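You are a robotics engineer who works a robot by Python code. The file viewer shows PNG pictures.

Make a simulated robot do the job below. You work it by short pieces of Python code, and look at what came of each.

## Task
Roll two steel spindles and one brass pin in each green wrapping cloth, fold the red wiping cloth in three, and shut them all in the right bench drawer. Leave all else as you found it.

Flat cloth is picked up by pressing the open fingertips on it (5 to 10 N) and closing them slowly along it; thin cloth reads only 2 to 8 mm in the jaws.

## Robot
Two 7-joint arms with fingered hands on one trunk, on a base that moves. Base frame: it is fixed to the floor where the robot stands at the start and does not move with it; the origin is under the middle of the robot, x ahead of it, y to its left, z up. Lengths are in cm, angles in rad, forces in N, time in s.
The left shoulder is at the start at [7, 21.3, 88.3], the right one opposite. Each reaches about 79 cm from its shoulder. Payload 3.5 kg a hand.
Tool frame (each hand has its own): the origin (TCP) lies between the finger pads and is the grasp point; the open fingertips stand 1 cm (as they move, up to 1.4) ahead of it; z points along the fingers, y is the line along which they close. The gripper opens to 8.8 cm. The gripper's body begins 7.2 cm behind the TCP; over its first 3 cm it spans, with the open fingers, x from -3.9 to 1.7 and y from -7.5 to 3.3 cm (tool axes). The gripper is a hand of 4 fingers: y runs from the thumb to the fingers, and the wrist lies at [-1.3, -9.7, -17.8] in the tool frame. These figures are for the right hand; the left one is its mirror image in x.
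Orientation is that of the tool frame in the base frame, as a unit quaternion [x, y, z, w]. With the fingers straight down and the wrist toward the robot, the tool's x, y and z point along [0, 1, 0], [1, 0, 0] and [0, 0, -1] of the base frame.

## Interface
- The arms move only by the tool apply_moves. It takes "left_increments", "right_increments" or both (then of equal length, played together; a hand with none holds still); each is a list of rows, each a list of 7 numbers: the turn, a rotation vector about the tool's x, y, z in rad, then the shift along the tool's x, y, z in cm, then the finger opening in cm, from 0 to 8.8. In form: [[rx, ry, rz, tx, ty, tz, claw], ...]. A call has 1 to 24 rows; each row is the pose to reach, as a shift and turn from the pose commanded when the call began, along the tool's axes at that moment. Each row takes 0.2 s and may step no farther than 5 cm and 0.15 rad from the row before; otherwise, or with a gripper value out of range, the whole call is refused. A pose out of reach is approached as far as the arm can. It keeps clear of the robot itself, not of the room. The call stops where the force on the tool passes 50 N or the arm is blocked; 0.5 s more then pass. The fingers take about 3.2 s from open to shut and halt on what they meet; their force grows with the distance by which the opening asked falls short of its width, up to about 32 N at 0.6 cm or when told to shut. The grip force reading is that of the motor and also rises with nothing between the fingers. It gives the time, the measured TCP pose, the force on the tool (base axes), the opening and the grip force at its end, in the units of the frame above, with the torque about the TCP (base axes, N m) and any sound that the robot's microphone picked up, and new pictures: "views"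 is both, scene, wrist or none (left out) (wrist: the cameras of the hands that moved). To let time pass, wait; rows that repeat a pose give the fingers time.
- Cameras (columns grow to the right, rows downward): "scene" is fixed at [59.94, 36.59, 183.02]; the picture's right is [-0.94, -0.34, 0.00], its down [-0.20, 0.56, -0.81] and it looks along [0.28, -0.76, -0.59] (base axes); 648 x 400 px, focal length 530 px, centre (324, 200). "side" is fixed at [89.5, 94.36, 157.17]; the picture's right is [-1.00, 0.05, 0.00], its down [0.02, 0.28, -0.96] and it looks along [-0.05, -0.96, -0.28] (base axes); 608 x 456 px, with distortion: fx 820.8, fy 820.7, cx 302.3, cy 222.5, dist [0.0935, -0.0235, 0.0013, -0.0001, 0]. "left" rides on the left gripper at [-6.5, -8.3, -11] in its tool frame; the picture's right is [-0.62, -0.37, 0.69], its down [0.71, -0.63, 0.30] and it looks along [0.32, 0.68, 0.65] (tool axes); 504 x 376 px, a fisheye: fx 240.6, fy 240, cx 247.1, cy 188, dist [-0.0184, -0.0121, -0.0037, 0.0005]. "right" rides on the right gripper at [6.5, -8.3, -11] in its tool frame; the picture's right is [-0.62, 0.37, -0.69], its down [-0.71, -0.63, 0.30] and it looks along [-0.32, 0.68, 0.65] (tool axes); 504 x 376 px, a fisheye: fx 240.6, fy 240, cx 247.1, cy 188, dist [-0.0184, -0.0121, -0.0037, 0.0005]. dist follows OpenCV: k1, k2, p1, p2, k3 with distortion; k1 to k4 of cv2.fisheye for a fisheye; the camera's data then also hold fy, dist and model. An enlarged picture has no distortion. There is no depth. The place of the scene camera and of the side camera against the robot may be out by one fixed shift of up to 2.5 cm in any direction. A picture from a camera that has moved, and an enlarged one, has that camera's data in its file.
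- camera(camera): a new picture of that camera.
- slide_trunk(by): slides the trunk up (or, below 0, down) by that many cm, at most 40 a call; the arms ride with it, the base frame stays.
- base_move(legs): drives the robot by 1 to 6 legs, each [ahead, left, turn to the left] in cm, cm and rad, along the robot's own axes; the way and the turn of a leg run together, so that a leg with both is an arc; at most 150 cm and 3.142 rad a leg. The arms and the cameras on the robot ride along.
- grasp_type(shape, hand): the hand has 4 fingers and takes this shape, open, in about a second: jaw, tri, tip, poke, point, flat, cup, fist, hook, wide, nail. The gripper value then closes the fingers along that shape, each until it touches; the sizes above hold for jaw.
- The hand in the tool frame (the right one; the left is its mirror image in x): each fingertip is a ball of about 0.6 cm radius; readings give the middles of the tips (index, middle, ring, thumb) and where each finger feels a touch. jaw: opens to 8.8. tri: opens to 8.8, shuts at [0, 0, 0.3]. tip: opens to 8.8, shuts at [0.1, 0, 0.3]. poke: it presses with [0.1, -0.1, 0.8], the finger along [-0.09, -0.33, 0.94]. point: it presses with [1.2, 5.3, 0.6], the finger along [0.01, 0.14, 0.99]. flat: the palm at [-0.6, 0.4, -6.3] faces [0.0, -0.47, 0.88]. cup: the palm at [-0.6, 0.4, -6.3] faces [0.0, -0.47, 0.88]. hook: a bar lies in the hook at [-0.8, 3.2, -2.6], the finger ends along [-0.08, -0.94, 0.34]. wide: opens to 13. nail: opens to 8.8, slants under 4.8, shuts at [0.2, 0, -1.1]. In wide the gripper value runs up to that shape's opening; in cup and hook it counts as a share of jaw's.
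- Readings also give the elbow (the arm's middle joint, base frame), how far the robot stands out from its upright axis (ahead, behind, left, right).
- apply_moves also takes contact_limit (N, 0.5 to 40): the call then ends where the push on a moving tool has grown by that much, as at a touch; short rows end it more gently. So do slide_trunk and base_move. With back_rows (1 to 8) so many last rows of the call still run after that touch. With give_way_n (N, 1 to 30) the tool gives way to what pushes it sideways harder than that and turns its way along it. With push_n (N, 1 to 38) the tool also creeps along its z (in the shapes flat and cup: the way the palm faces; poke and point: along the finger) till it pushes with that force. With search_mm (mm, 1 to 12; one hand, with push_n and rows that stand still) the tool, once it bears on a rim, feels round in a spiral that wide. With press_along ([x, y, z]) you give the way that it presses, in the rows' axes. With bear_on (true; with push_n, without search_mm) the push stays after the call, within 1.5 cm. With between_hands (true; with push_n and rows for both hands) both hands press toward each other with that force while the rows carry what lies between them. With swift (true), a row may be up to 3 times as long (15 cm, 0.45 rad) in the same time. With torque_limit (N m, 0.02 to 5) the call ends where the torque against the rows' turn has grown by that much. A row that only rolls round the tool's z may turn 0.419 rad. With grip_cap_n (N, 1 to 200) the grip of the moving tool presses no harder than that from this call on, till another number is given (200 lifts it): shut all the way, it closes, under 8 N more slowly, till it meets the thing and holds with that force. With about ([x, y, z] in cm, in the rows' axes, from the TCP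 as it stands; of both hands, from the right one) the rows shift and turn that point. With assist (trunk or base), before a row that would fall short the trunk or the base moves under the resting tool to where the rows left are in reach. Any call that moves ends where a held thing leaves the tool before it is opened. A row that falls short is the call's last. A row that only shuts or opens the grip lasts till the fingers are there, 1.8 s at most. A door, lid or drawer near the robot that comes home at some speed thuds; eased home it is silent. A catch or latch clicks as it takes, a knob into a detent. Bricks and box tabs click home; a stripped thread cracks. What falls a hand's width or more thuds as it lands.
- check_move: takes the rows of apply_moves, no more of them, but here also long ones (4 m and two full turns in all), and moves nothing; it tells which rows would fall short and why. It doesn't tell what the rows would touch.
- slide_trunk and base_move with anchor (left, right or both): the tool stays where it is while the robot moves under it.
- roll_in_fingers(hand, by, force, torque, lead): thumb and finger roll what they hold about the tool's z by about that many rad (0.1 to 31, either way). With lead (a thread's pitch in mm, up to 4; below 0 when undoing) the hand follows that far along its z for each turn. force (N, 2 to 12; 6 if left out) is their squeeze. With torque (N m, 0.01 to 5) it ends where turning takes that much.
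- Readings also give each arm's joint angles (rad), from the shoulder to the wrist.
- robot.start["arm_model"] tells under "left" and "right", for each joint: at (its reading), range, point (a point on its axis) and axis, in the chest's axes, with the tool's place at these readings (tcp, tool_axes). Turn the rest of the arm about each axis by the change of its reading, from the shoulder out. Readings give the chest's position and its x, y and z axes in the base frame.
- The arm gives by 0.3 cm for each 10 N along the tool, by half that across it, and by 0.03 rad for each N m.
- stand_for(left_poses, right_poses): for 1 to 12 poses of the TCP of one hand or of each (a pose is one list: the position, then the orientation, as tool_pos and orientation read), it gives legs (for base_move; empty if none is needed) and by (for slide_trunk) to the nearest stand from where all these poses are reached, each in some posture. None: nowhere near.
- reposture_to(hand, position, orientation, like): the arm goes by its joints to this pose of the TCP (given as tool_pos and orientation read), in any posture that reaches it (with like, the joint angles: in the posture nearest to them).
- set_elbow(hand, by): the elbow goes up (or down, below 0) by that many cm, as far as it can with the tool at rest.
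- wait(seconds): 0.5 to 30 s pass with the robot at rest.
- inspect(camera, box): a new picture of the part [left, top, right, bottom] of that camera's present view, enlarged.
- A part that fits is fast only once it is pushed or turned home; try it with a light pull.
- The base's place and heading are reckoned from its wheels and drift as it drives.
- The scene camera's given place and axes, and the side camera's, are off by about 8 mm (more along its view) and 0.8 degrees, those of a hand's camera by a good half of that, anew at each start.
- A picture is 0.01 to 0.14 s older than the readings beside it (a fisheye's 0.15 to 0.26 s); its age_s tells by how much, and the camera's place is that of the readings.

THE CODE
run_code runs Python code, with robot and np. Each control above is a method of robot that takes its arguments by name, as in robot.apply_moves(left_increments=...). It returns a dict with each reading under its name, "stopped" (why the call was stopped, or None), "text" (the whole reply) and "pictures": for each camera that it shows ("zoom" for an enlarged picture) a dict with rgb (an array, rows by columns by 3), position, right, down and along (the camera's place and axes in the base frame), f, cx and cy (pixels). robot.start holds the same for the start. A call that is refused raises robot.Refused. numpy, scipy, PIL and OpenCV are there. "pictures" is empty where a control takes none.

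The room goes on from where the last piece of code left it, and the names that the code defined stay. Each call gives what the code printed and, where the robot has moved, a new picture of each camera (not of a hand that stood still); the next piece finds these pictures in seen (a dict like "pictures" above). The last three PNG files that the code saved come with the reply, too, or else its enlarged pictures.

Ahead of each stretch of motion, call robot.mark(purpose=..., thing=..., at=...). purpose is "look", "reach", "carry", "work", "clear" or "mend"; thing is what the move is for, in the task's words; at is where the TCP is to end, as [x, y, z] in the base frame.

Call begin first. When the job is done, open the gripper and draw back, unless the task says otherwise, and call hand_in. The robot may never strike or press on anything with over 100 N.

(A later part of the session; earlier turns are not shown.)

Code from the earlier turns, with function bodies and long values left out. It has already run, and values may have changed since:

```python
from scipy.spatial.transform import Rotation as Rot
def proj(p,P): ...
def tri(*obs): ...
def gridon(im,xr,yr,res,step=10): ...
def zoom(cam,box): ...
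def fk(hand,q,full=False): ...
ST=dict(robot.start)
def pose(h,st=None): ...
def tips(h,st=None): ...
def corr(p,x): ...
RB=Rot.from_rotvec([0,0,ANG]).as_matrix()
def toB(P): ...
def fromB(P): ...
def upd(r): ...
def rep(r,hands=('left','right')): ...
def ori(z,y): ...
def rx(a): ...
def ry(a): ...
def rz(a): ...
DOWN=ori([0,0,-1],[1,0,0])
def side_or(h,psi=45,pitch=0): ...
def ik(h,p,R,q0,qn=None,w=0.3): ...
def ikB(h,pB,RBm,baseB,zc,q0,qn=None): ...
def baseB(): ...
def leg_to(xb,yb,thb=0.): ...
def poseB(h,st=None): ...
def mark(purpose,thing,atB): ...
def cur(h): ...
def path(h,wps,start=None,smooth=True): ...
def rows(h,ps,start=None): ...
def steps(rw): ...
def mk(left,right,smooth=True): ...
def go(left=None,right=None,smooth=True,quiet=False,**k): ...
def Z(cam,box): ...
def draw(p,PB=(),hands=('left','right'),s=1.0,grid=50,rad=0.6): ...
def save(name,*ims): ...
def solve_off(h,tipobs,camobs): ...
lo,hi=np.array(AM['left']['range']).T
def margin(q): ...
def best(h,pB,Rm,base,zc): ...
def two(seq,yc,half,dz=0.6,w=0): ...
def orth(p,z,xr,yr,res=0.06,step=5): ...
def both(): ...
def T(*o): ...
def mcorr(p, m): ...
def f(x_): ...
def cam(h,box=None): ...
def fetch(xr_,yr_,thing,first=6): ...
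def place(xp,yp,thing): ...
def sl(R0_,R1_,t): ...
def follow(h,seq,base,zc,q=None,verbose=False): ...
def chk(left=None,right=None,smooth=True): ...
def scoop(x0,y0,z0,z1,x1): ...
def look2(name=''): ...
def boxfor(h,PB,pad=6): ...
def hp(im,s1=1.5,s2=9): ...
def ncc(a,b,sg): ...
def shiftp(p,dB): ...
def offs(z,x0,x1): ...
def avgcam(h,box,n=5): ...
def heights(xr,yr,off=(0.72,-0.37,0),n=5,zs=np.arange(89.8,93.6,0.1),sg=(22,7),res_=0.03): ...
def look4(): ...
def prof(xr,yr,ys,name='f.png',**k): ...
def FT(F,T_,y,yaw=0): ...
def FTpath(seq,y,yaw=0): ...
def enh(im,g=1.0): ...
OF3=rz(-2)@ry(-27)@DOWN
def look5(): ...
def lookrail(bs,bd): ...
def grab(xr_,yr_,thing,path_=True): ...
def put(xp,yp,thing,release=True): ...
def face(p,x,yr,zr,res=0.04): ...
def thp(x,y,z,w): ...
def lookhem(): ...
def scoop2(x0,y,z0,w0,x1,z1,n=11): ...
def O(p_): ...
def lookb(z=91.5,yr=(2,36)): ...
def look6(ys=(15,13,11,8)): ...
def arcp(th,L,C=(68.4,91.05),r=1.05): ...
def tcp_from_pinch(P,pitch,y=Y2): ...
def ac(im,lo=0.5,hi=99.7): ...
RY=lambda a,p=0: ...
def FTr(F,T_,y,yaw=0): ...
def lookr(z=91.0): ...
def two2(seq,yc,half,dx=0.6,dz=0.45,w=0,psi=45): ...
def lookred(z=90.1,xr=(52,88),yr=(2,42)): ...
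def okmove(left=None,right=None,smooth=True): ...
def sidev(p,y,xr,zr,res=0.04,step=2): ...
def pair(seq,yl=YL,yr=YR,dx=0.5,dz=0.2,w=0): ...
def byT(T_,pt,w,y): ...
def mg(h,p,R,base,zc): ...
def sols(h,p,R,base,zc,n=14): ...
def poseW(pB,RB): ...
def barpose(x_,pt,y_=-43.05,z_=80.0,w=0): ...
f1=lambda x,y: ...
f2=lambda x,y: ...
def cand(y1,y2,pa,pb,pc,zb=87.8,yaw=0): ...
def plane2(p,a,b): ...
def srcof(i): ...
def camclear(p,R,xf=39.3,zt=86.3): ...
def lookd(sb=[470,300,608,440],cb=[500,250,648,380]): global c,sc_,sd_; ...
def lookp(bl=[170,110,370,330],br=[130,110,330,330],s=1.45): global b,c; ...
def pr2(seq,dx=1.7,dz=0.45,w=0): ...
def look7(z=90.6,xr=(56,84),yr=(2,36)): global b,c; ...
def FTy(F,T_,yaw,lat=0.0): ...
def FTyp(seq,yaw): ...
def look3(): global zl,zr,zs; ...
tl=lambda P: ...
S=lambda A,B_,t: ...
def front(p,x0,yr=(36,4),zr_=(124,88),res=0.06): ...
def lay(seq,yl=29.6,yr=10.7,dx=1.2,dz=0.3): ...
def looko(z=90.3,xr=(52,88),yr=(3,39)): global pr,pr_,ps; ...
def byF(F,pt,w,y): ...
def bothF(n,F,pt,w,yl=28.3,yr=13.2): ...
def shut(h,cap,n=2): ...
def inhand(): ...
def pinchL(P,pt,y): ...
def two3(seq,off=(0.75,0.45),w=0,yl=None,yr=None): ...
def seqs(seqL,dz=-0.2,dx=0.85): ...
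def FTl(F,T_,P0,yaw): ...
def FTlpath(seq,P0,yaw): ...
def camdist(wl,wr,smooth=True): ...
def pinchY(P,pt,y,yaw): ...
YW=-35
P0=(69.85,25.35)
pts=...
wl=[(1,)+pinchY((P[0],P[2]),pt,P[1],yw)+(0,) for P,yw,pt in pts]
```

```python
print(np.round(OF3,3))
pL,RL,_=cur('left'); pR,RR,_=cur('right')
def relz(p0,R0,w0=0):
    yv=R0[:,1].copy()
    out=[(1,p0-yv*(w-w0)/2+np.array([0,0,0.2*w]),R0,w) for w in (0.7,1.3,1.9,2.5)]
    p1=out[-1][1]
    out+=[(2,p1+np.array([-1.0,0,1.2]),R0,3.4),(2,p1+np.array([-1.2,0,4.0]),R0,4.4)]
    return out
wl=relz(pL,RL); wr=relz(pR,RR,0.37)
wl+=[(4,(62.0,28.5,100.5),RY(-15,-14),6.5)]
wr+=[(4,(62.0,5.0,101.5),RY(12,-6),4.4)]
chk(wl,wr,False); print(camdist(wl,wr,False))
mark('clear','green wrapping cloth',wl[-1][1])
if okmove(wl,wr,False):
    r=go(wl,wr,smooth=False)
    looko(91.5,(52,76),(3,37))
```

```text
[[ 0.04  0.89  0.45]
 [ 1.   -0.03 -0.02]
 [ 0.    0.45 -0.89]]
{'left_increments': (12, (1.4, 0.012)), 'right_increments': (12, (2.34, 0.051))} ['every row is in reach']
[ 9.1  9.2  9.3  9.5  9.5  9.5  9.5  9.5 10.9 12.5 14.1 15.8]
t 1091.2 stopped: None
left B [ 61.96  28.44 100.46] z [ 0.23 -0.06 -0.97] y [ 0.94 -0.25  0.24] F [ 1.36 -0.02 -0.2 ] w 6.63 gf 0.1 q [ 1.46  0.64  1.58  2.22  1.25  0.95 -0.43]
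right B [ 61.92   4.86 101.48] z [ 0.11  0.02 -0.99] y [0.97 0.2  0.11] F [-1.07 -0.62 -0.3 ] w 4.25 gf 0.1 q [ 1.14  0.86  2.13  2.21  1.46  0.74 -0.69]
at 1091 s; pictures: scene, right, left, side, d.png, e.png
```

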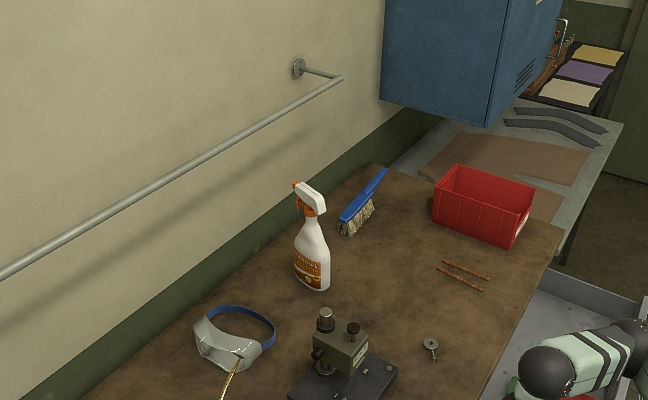

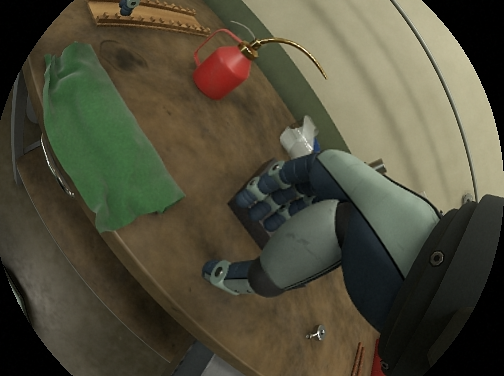

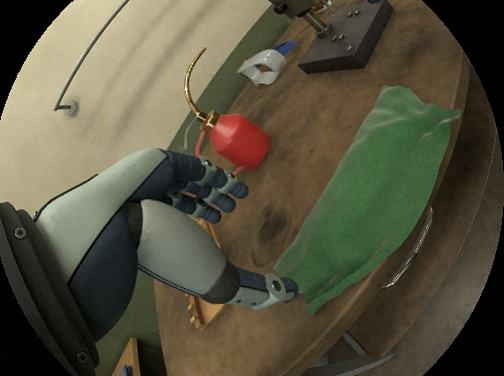

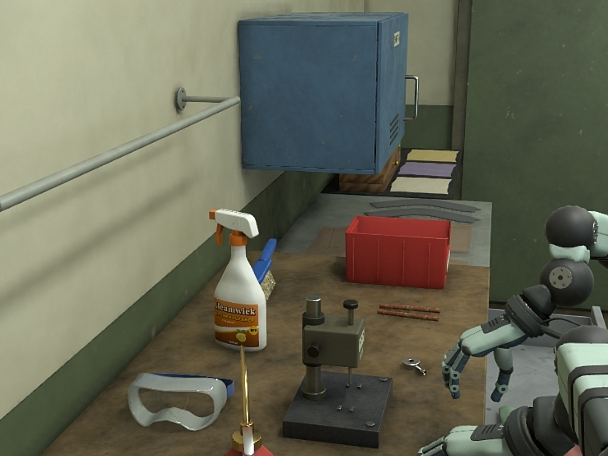

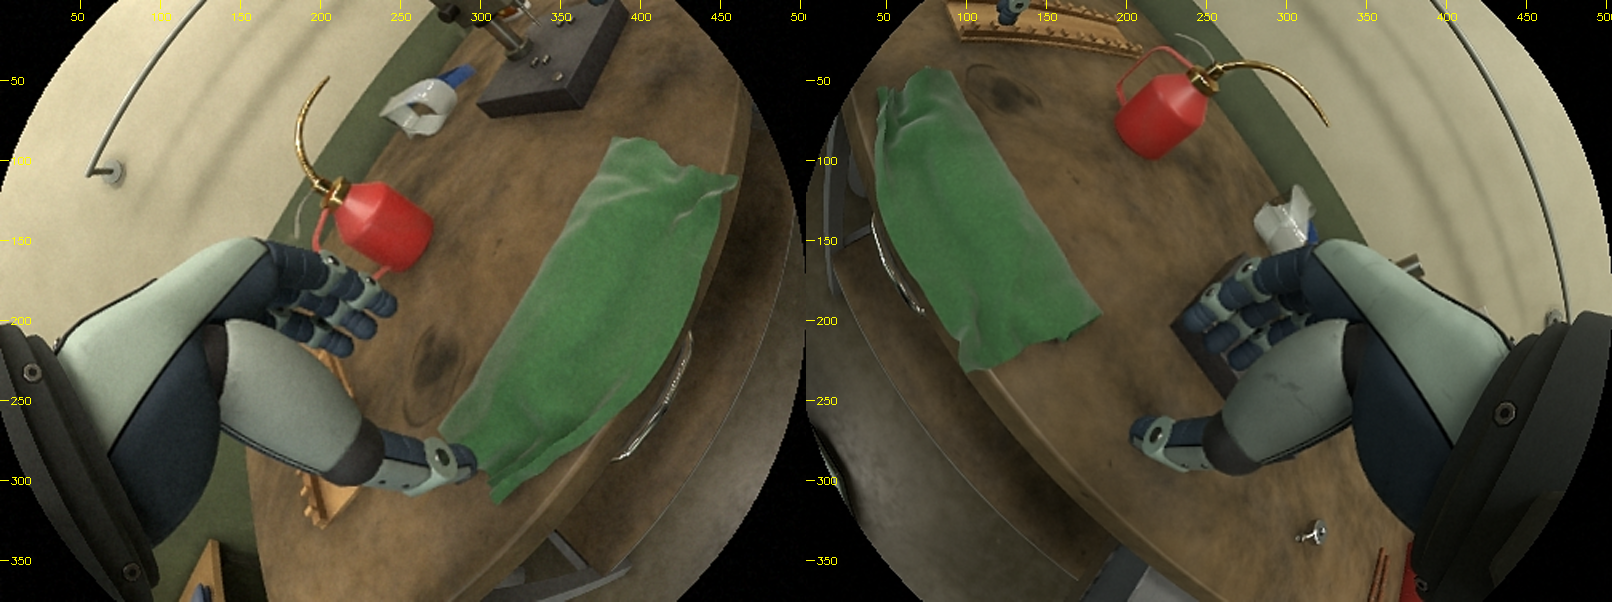

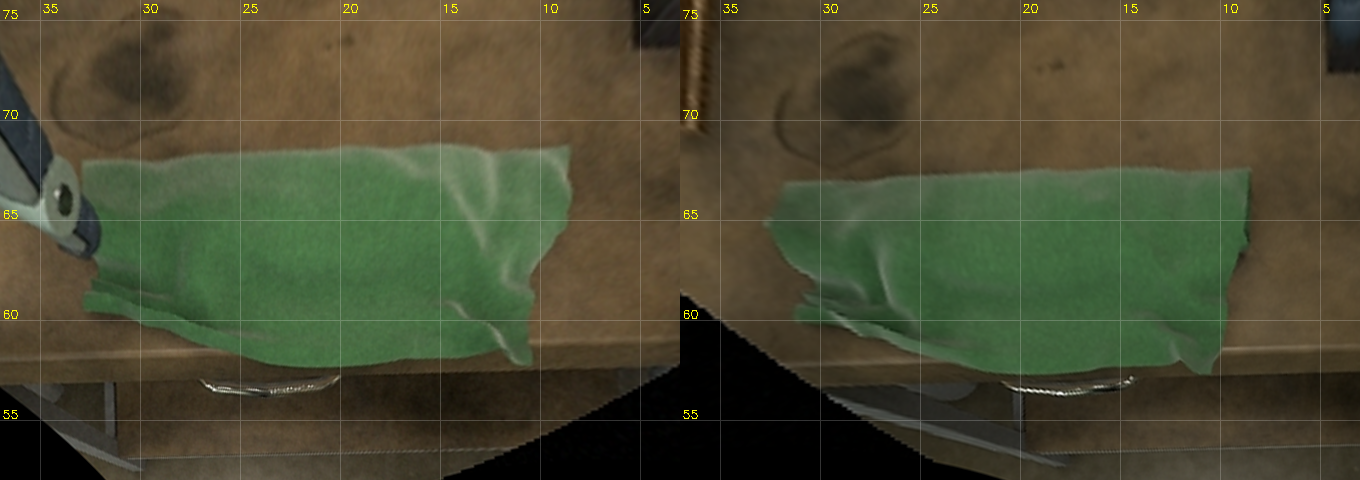

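```python
YF=19.7
wl=[(7,(60.0,22.0,93.5),sl(cur('left')[1],OF3,0.75),8.8),(4,(59.2,YF,89.0),OF3,8.8)]
wr=[(11,(66.0,-1.0,104.0),RY(12,14),3.4)]
chk(wl+[(3,(60.3,YF,86.4),OF3,8.8),(10,(76.5,YF,86.4),OF3,8.8)],wr+[(13,None,None,3.4)]); print(camdist(wl,wr))
```

```text
{'left_increments': (24, (2.5, 0.034)), 'right_increments': (24, (1.01, 0.032))} ['left hand would fall short: row 9, 10, 11, 12, 13, 14 (row 9: joint 2, 5 at its end (1 is at the shoulder); short by 1.3 cm and 0.017 rad; another posture of the arm reaches the last pose; with assist the robot looks for a place from which the rows are in reach)']
[15.4 15.4 15.8 16.5 17.5 18.8 20.2 21.7 23.4 25.1 26.8]
at 1091 s; pictures: scene, side
```

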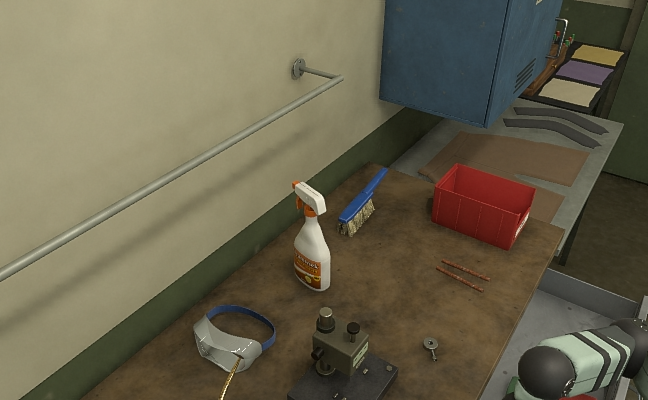

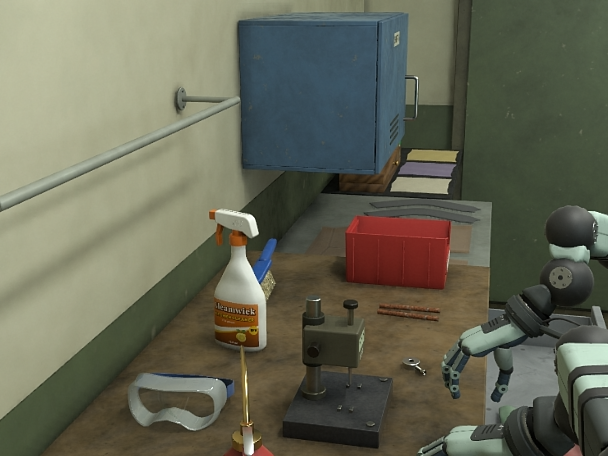

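```python
print(lo,hi,baseB(),ST['left_joint angles'],ST['right_joint angles'])
Mx=np.diag([1,-1,1.]); OF3R=Mx@OF3@np.diag([-1,1,1.])
print(np.round(OF3R,2),np.linalg.det(OF3R))
for h,Rm,y in (('left',OF3,19.7),('right',OF3R,21.7)):
  for base in ([14.3,21.1],[9,21.1],[12,26] if h=='right' else [12,16],[8,26] if h=='right' else [8,16]):
    out=[]
    for x in (60,68,77):
        s_,q,e=best(h,(x,y,86.5),Rm,base,125); out.append((x,round(margin(q),2),round(e,2),np.round(q,1).tolist()))
    print(h,base); [print('   ',o) for o in out]
for base in ([14.3,21.1],[12,26],[8,26],[9,21]):
    print(base,[ (x,round(margin(best('right',(x,21,91),DOWN,base,125)[1]),2),round(best('right',(x,21,91),DOWN,base,125)[2],2)) for x in (70,75,80)])
```

```text
[-1.15 -0.4  -2.57  0.03 -1.47 -2.01 -3.  ] [2.97 2.57 2.57 2.51 1.47 2.01 3.  ] [14.26 21.1  -0.01] [1.464, 0.642, 1.583, 2.217, 1.248, 0.948, -0.433] [1.136, 0.857, 2.129, 2.211, 1.463, 0.737, -0.686]
[[-0.03  0.89  0.45]
 [ 1.    0.03  0.02]
 [ 0.    0.45 -0.89]] 1.0
left [14.3, 21.1]
    (60, np.float64(0.45), np.float64(0.0), [1.2, 0.2, 1.0, 1.8, 0.3, 1.6, -0.7])
    (68, np.float64(0.46), np.float64(0.0), [1.4, 0.1, 0.9, 1.5, 0.6, 1.3, -0.4])
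    (77, np.float64(0.22), np.float64(0.0), [1.5, -0.2, 0.6, 1.1, 0.5, 0.8, -0.2])
left [9, 21.1]
    (60, np.float64(0.53), np.float64(0.0), [1.3, 0.1, 1.0, 1.6, 0.5, 1.4, -0.5])
    (68, np.float64(0.3), np.float64(0.0), [1.5, -0.1, 0.7, 1.3, 0.6, 1.0, -0.2])
    (77, np.float64(0.1), np.float64(0.0), [1.4, -0.3, 0.4, 0.8, 0.4, 0.5, -0.1])
left [12, 16]
    (60, np.float64(0.55), np.float64(0.0), [1.4, 0.2, 0.9, 1.9, 0.3, 1.5, -0.6])
    (68, np.float64(0.5), np.float64(0.0), [1.5, 0.1, 0.7, 1.6, 0.4, 1.2, -0.3])
    (77, np.float64(0.31), np.float64(0.0), [1.5, -0.1, 0.5, 1.2, 0.4, 0.8, -0.2])
left [8, 16]
    (60, np.float64(0.6), np.float64(0.0), [1.4, 0.2, 0.8, 1.7, 0.4, 1.3, -0.5])
    (68, np.float64(0.42), np.float64(0.0), [1.5, 0.0, 0.7, 1.4, 0.4, 1.0, -0.3])
    (77, np.float64(0.23), np.float64(0.0), [1.5, -0.2, 0.4, 0.9, 0.3, 0.6, -0.2])
right [14.3, 21.1]
    (60, np.float64(0.45), np.float64(0.0), [1.3, 0.2, 1.0, 1.8, 0.3, 1.6, -0.7])
    (68, np.float64(0.48), np.float64(0.0), [1.4, 0.1, 0.9, 1.6, 0.6, 1.3, -0.4])
    (77, np.float64(0.25), np.float64(0.0), [1.5, -0.2, 0.6, 1.2, 0.5, 0.8, -0.2])
right [9, 21.1]
    (60, np.float64(0.55), np.float64(0.0), [1.3, 0.1, 1.0, 1.7, 0.5, 1.4, -0.5])
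    (68, np.float64(0.33), np.float64(0.0), [1.5, -0.1, 0.7, 1.3, 0.5, 1.0, -0.2])
    (77, np.float64(0.13), np.float64(0.0), [1.4, -0.3, 0.4, 0.8, 0.4, 0.6, -0.1])
right [12, 26]
    (60, np.float64(0.55), np.float64(0.0), [1.4, 0.3, 0.8, 1.9, 0.3, 1.5, -0.6])
    (68, np.float64(0.52), np.float64(0.0), [1.5, 0.1, 0.7, 1.6, 0.4, 1.2, -0.3])
    (77, np.float64(0.33), np.float64(0.0), [1.5, -0.1, 0.5, 1.2, 0.3, 0.8, -0.2])
right [8, 26]
    (60, np.float64(0.6), np.float64(0.0), [1.5, 0.2, 0.8, 1.7, 0.4, 1.3, -0.5])
    (68, np.float64(0.43), np.float64(0.0), [1.6, 0.0, 0.6, 1.4, 0.4, 1.0, -0.3])
    (77, np.float64(0.25), np.float64(0.0), [1.5, -0.2, 0.4, 0.9, 0.3, 0.6, -0.2])
[14.3, 21.1] [(70, np.float64(0.26), np.float64(0.0)), (75, np.float64(0.19), np.float64(0.0)), (80, np.float64(0.08), np.float64(0.0))]
[12, 26] [(70, np.float64(0.37), np.float64(0.0)), (75, np.float64(0.28), np.float64(0.0)), (80, np.float64(0.17), np.float64(0.0))]
[8, 26] [(70, np.float64(0.3), np.float64(0.0)), (75, np.float64(0.19), np.float64(0.0)), (80, np.float64(0.12), np.float64(0.35))]
[9, 21] [(70, np.float64(0.18), np.float64(0.0)), (75, np.float64(0.08), np.float64(0.0)), (80, np.float64(0.03), np.float64(0.71))]
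at 1091 s; pictures: none, as the robot has not moved
```

```python
bb=baseB(); q0=np.array(ST['left_joint angles']); Pt=np.array([59.2,YF,89.3])
q1,e,J=ikB('left',Pt,OF3,bb,125.15,[1.3,0.2,1.0,1.8,0.4,1.5,-0.6]); print(q1.round(2),e)
for t in np.linspace(0,1,6):
    P,Rq=fk('left',q0+(q1-q0)*t); print(np.round(P+[bb[0],bb[1],125.15],1),np.round(Rq[:,2],2))
print(np.round(RB,3), fromB(Pt), Rot.from_matrix(RB@cur('left')[1]).as_quat(), ST['left_orientation'] if 'left_orientation' in ST else [k for k in ST if 'left' in k])
```

```text
[ 1.21  0.24  1.15  1.9   0.43  1.62 -0.75] 7.651661038891131e-05
[ 61.4  28.7 100.8] [ 0.24 -0.06 -0.97]
[61.6 25.5 98.4] [ 0.27 -0.1  -0.96]
[61.5 23.1 96. ] [ 0.32 -0.11 -0.94]
[61.1 21.3 93.6] [ 0.36 -0.1  -0.93]
[60.3 20.2 91.4] [ 0.41 -0.07 -0.91]
[59.2 19.7 89.3] [ 0.45 -0.02 -0.89]
[[ 0.96  0.28  0.  ]
 [-0.28  0.96 -0.  ]
 [-0.    0.    1.  ]] [62.35  2.39 89.3 ] [0.86 0.49 0.06 0.1 ] [0.864, 0.489, 0.06, 0.104]
at 1091 s; pictures: none, as the robot has not moved
```

```python
mark('reach','green wrapping cloth',(60.3,YF,86.6))
r=upd(robot.grasp_type(shape='flat',hand='left'))
r=upd(robot.reposture_to(hand='left',position=[float(v) for v in fromB(Pt)],orientation=[float(v) for v in Rot.from_matrix(RB@OF3).as_quat()],like=[float(v) for v in q1])); rep(r,['left'])
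print([np.round(toB(t),2) for t in tips('left')])
chk([(3,(60.0,YF,86.4),OF3,8.8),(10,(76.5,YF,86.4),OF3,8.8)],None)
b=cam('left'); c=cam('right'); save('d.png',draw(b,s=1.5,hands=()),draw(c,s=1.5,hands=()))
c=cam('right',[20,20,220,240]); save('e.png',ac(draw(c,s=1.6,hands=())))
```

```text
t 1093.8 stopped: None
left B [59.19 19.63 89.28] z [ 0.46 -0.02 -0.89] y [ 0.89 -0.04  0.46] F [ 1.   -0.23  0.1 ] w 8.06 gf 0.1 q [ 1.21  0.24  1.15  1.93  0.42  1.64 -0.76]
[array([65.29, 18.38, 94.74]), array([66.38, 20.25, 94.82]), array([65.67, 22.13, 94.78]), array([61.54, 16.04, 95.12])]
{'left_increments': (13, (2.62, 0.002))} ['every row is in reach']
at 1094 s; pictures: scene, left, side, d.png, e.png
```

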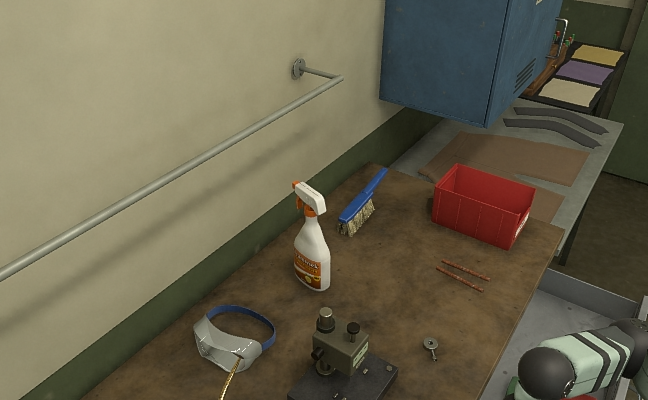

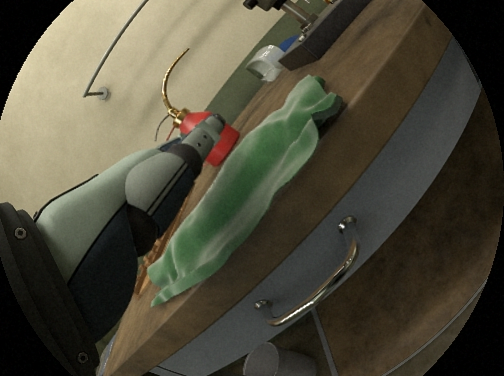

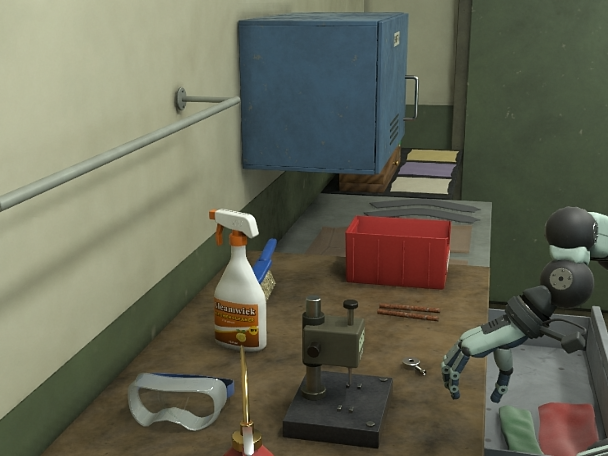

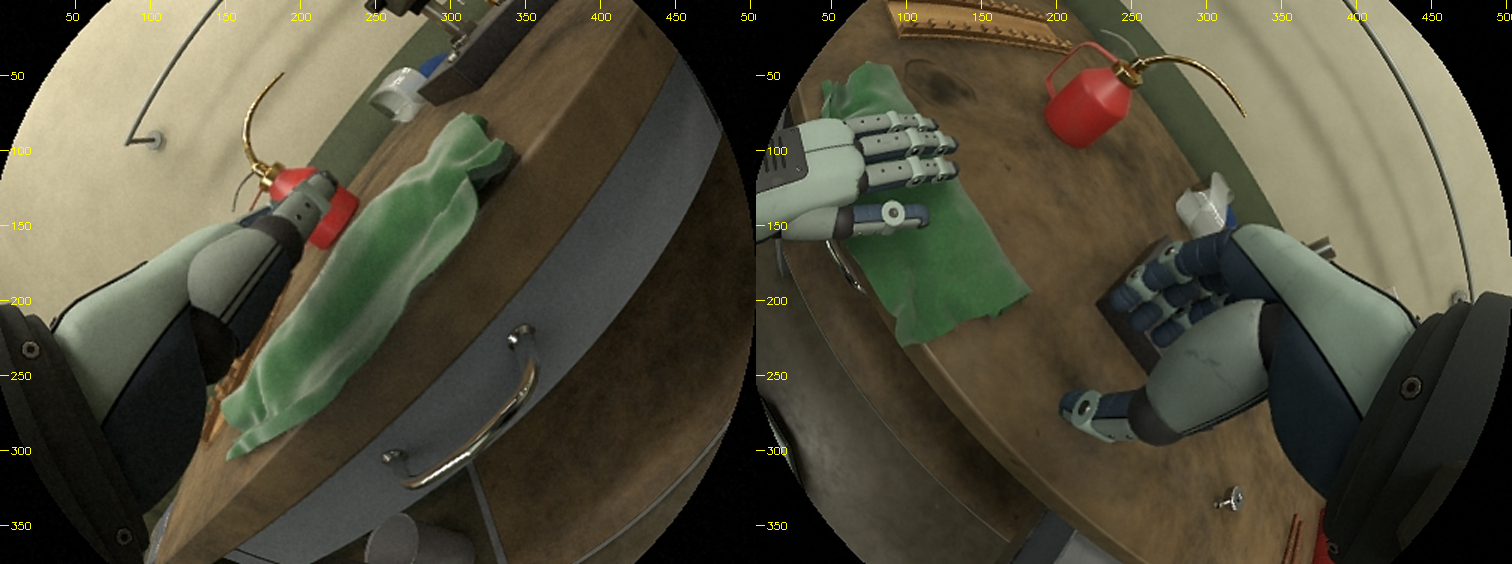

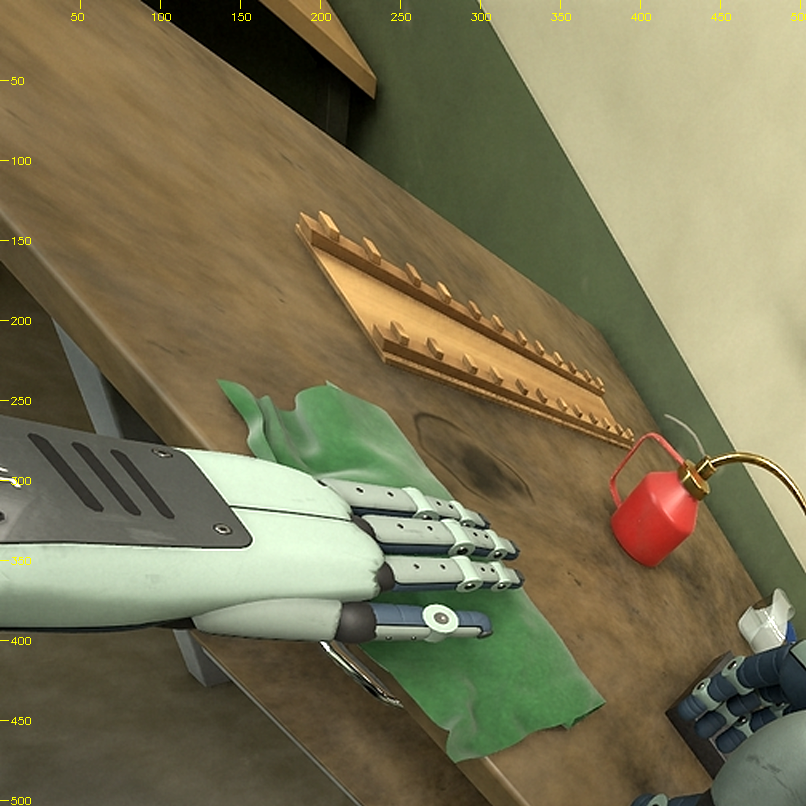

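```python
YF=20.2
mark('work','green wrapping cloth',(60.3,YF,86.6))
r=go(left=[(6,(60.3,YF,86.45),OF3,8.8)],smooth=False,contact_limit=4)
print([np.round(toB(t),2) for t in tips('left')])
def lookr2(z=91.0):
    b=cam('left',[120,20,420,320]); c=cam('right',[40,10,260,240]); save('d.png',ac(draw(b,s=1.5,hands=())),ac(draw(c,s=1.5,hands=())))
    save('e.png',orth(cam('right'),z,(56,88),(4,36),0.045))
lookr2()
```

```text
t 1095.5 stopped: None
left B [60.26 20.17 86.63] z [ 0.45 -0.01 -0.89] y [ 0.89 -0.03  0.45] F [0.82 0.03 3.1 ] w 0.0 gf 0.1 q [ 1.25  0.2   1.03  1.83  0.4   1.58 -0.66]
[array([66.57, 18.99, 92.35]), array([67.46, 20.87, 92.15]), array([66.71, 22.69, 92.19]), array([62.65, 16.62, 92.48])]
at 1095 s; pictures: scene, left, side, d.png, e.png
```

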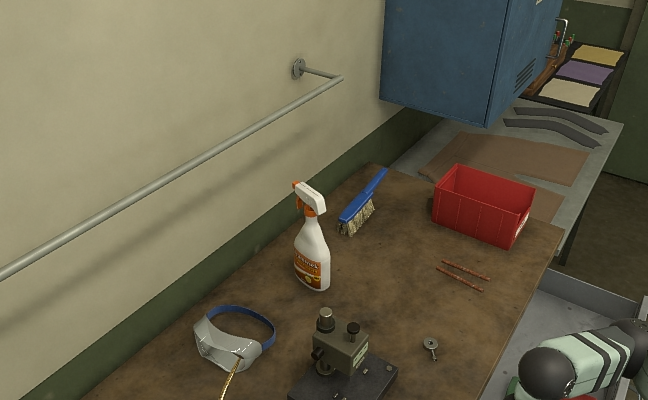

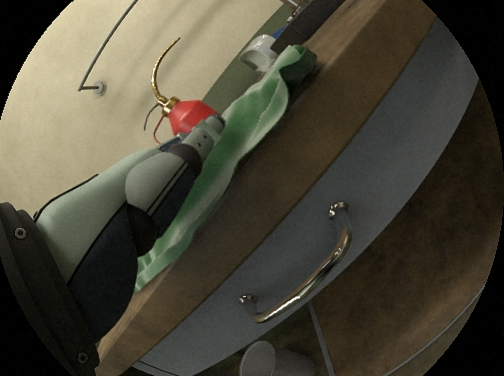

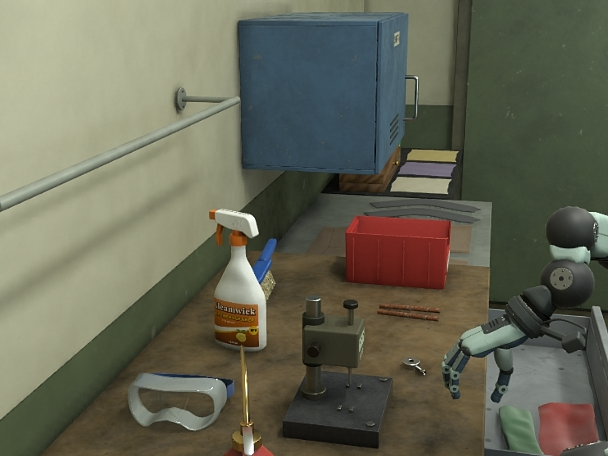

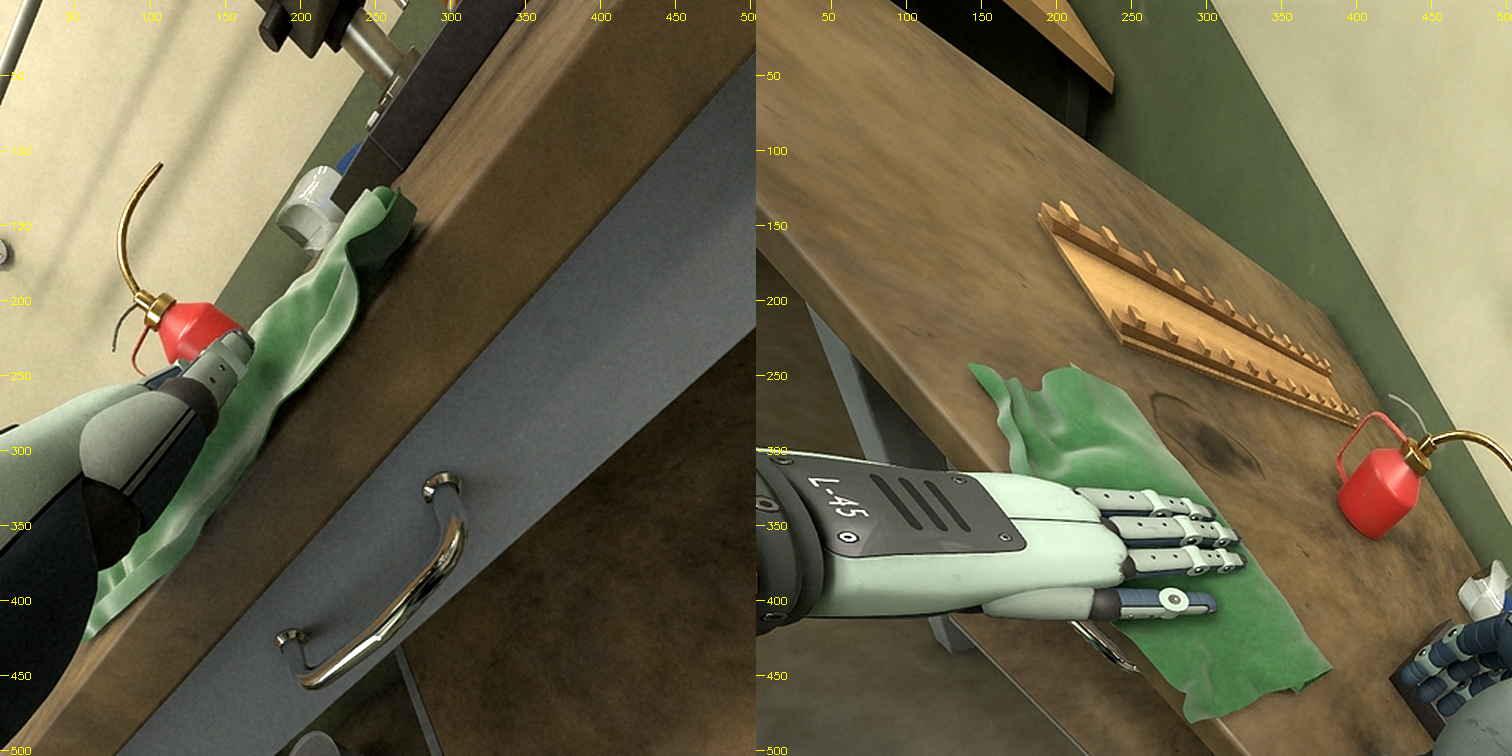

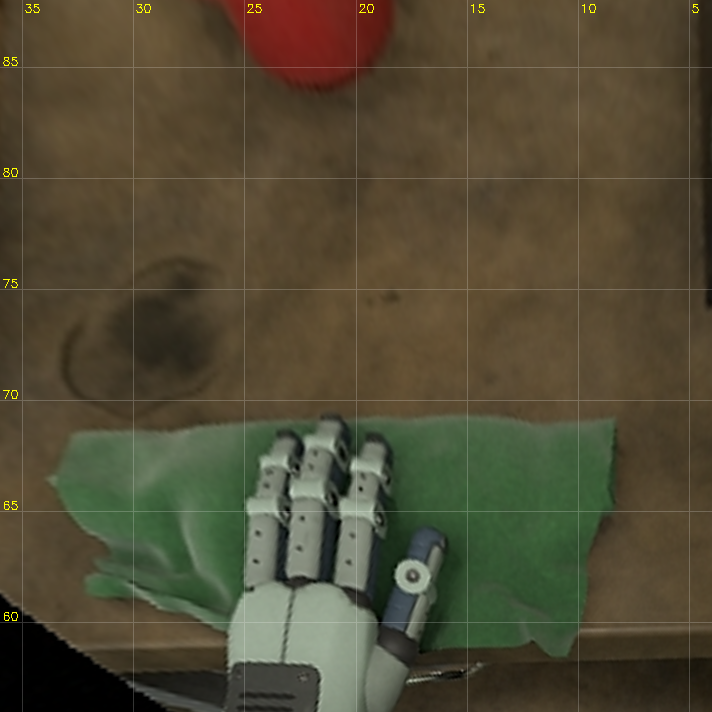

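```python
mark('work','green wrapping cloth',(65.6,YF,88.2))
W=[(1,(60.7,YF,86.35),OF3,8.8),(5,(64.6,YF,86.35),OF3,8.8),(7,(70.6,YF,86.5),OF3,8.8),(2,(70.6,YF,88.7),OF3,8.8),(3,(66.2,YF,88.9),OF3,8.8),(1,(65.6,YF,88.4),OF3,8.8)]
if okmove(W,None,False):
    r=go(left=W,smooth=False)
    lookr2()
```

```text
t 1100.4 stopped: None
left B [65.7  20.27 88.27] z [ 0.45 -0.02 -0.89] y [ 0.89 -0.03  0.45] F [ 1.31 -0.56  0.1 ] w 0.0 gf 0.1 q [ 1.33  0.2   1.08  1.72  0.46  1.4  -0.64]
at 1100 s; pictures: scene, left, side, d.png, e.png
```

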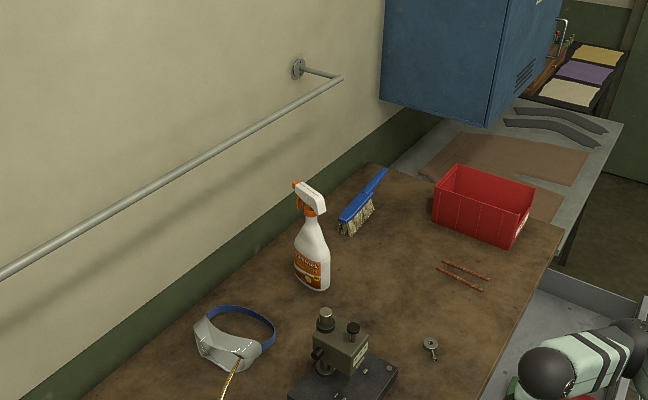

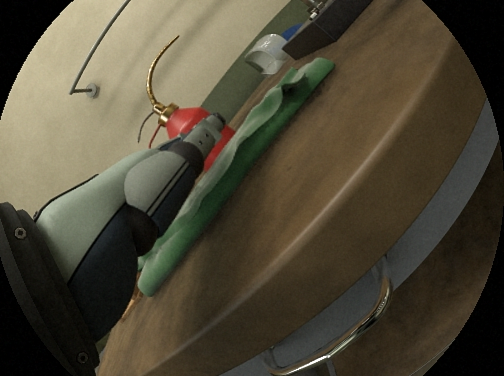

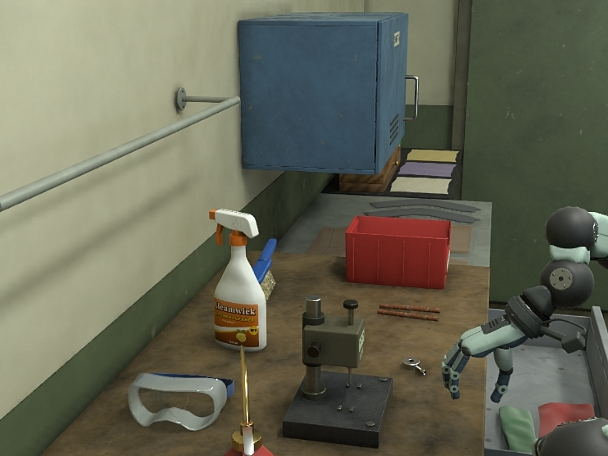

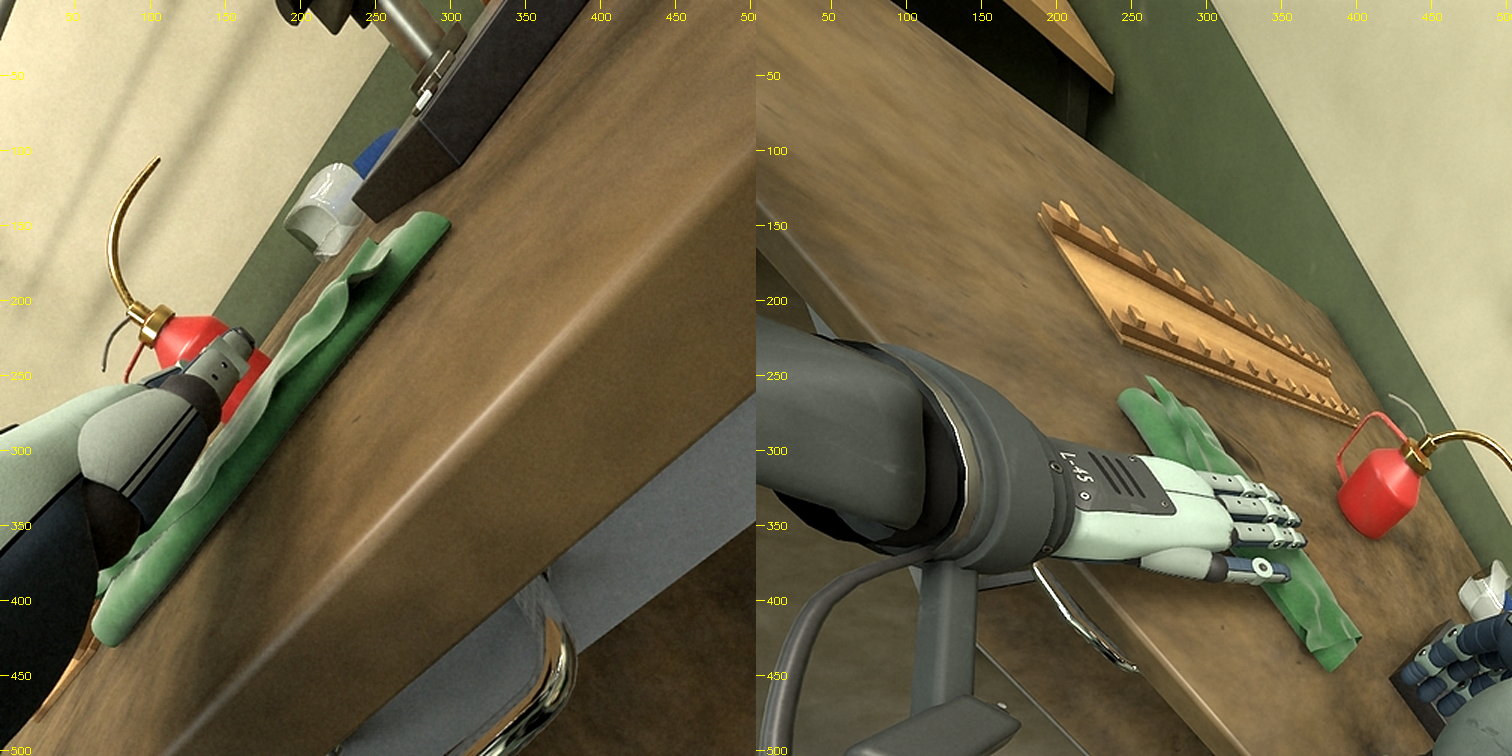

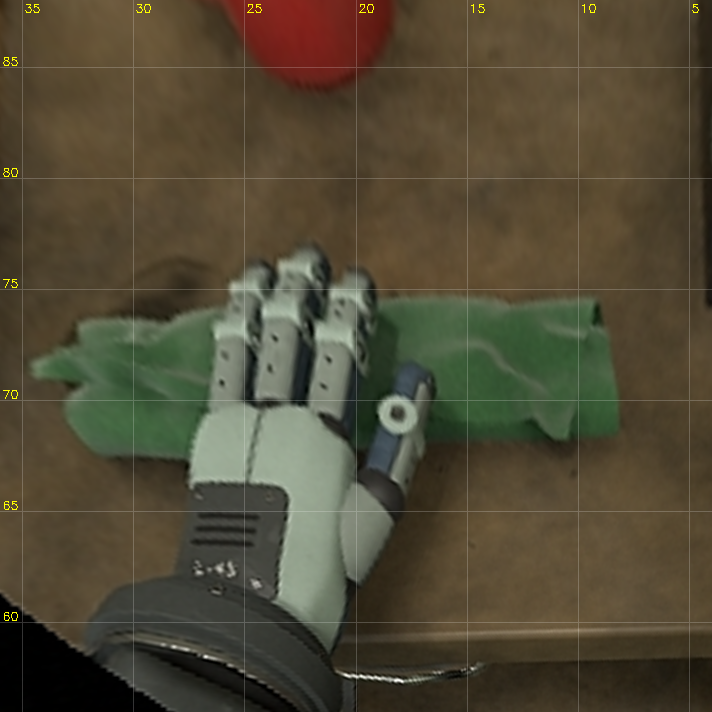

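```python
mark('work','green wrapping cloth',(69.5,YF,88.3))
W=[(2,(65.8,YF,86.55),OF3,8.8),(12,(76.4,YF,86.5),OF3,8.8),(2,(76.4,YF,88.7),OF3,8.8),(5,(70.0,YF,88.8),OF3,8.8),(1,(69.5,YF,88.3),OF3,8.8)]
if okmove(W,None,False):
    r=go(left=W,smooth=False)
    lookr2()
```

```text
t 1105.2 stopped: None
left B [69.42 20.26 88.3 ] z [ 0.45 -0.01 -0.89] y [ 0.89 -0.03  0.45] F [ 1.48 -0.09  0.1 ] w 0.0 gf 0.1 q [ 1.37  0.16  1.04  1.59  0.46  1.28 -0.61]
at 1105 s; pictures: scene, left, side, d.png, e.png
```

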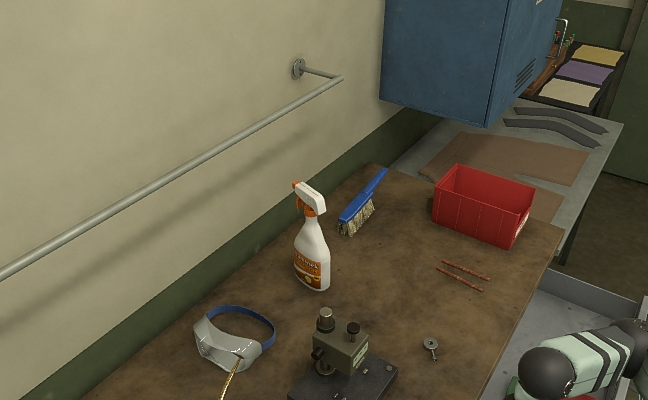

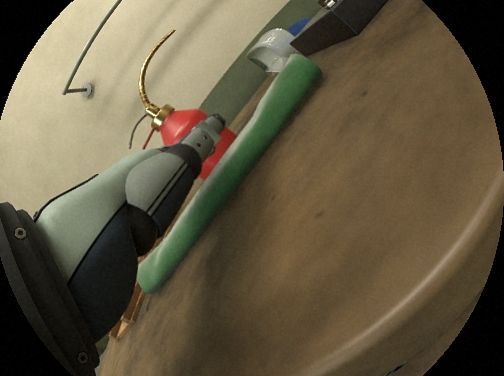

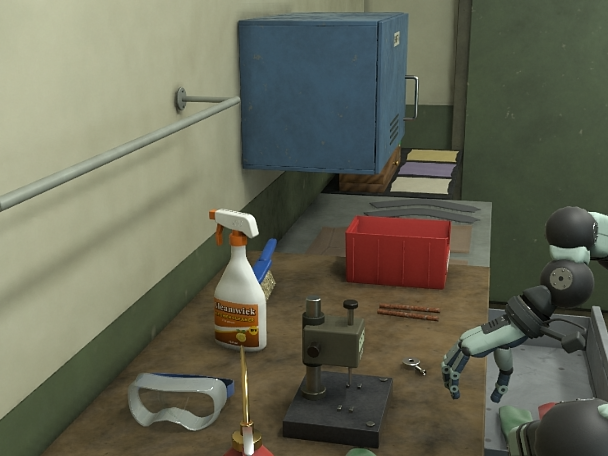

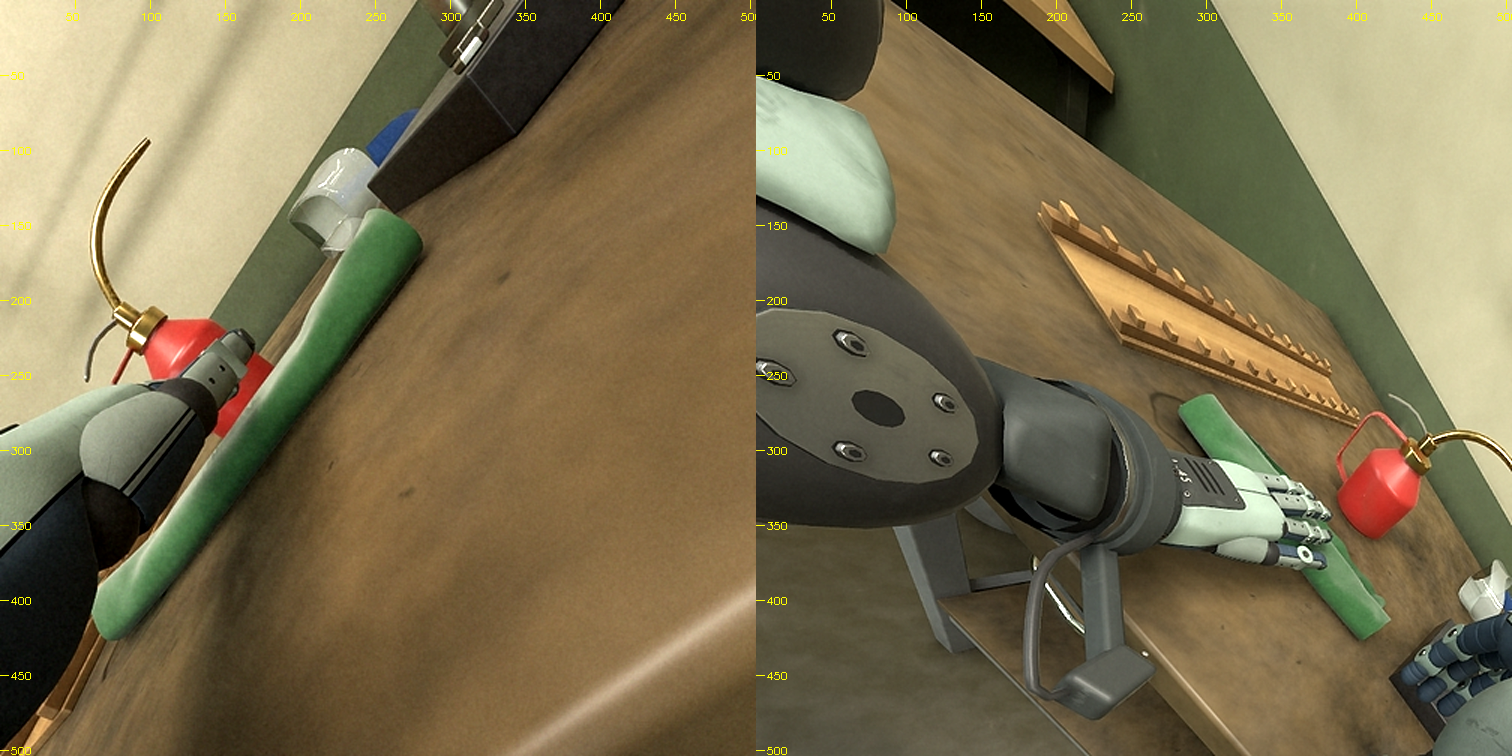

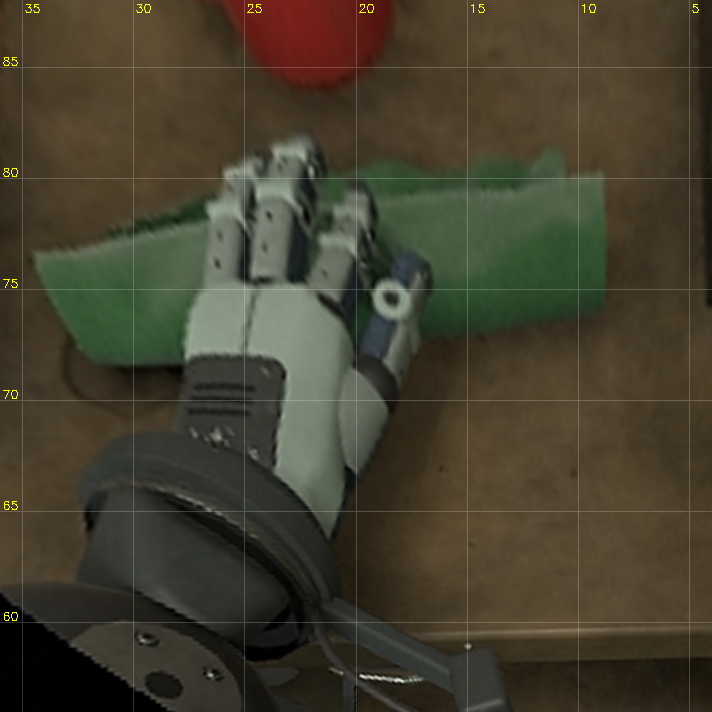

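```python
print([np.round(toB(t),2) for t in tips('left')], ST['left_fingertips'])
c=cam('right',[130,70,240,180]); d_=Z('side',[320,420,400,456]); save('d.png',ac(draw(c,s=1.6,hands=())),ac(draw(d_,s=1.3,hands=())))
save('e.png',ac(orth(cam('right',[110,50,250,190]),90.3,(68,88),(4,36),0.035,2)))
```

```text
[array([75.59, 19.06, 93.28]), array([76.65, 20.91, 93.79]), array([75.86, 22.74, 93.74]), array([71.8 , 16.79, 93.86])] [[-1.02, 7.78, -1.64], [0.86, 8.91, -1.63], [2.67, 8.13, -1.97], [-3.4, 4.73, -3.84]]
at 1105 s; pictures: d.png, e.png
```

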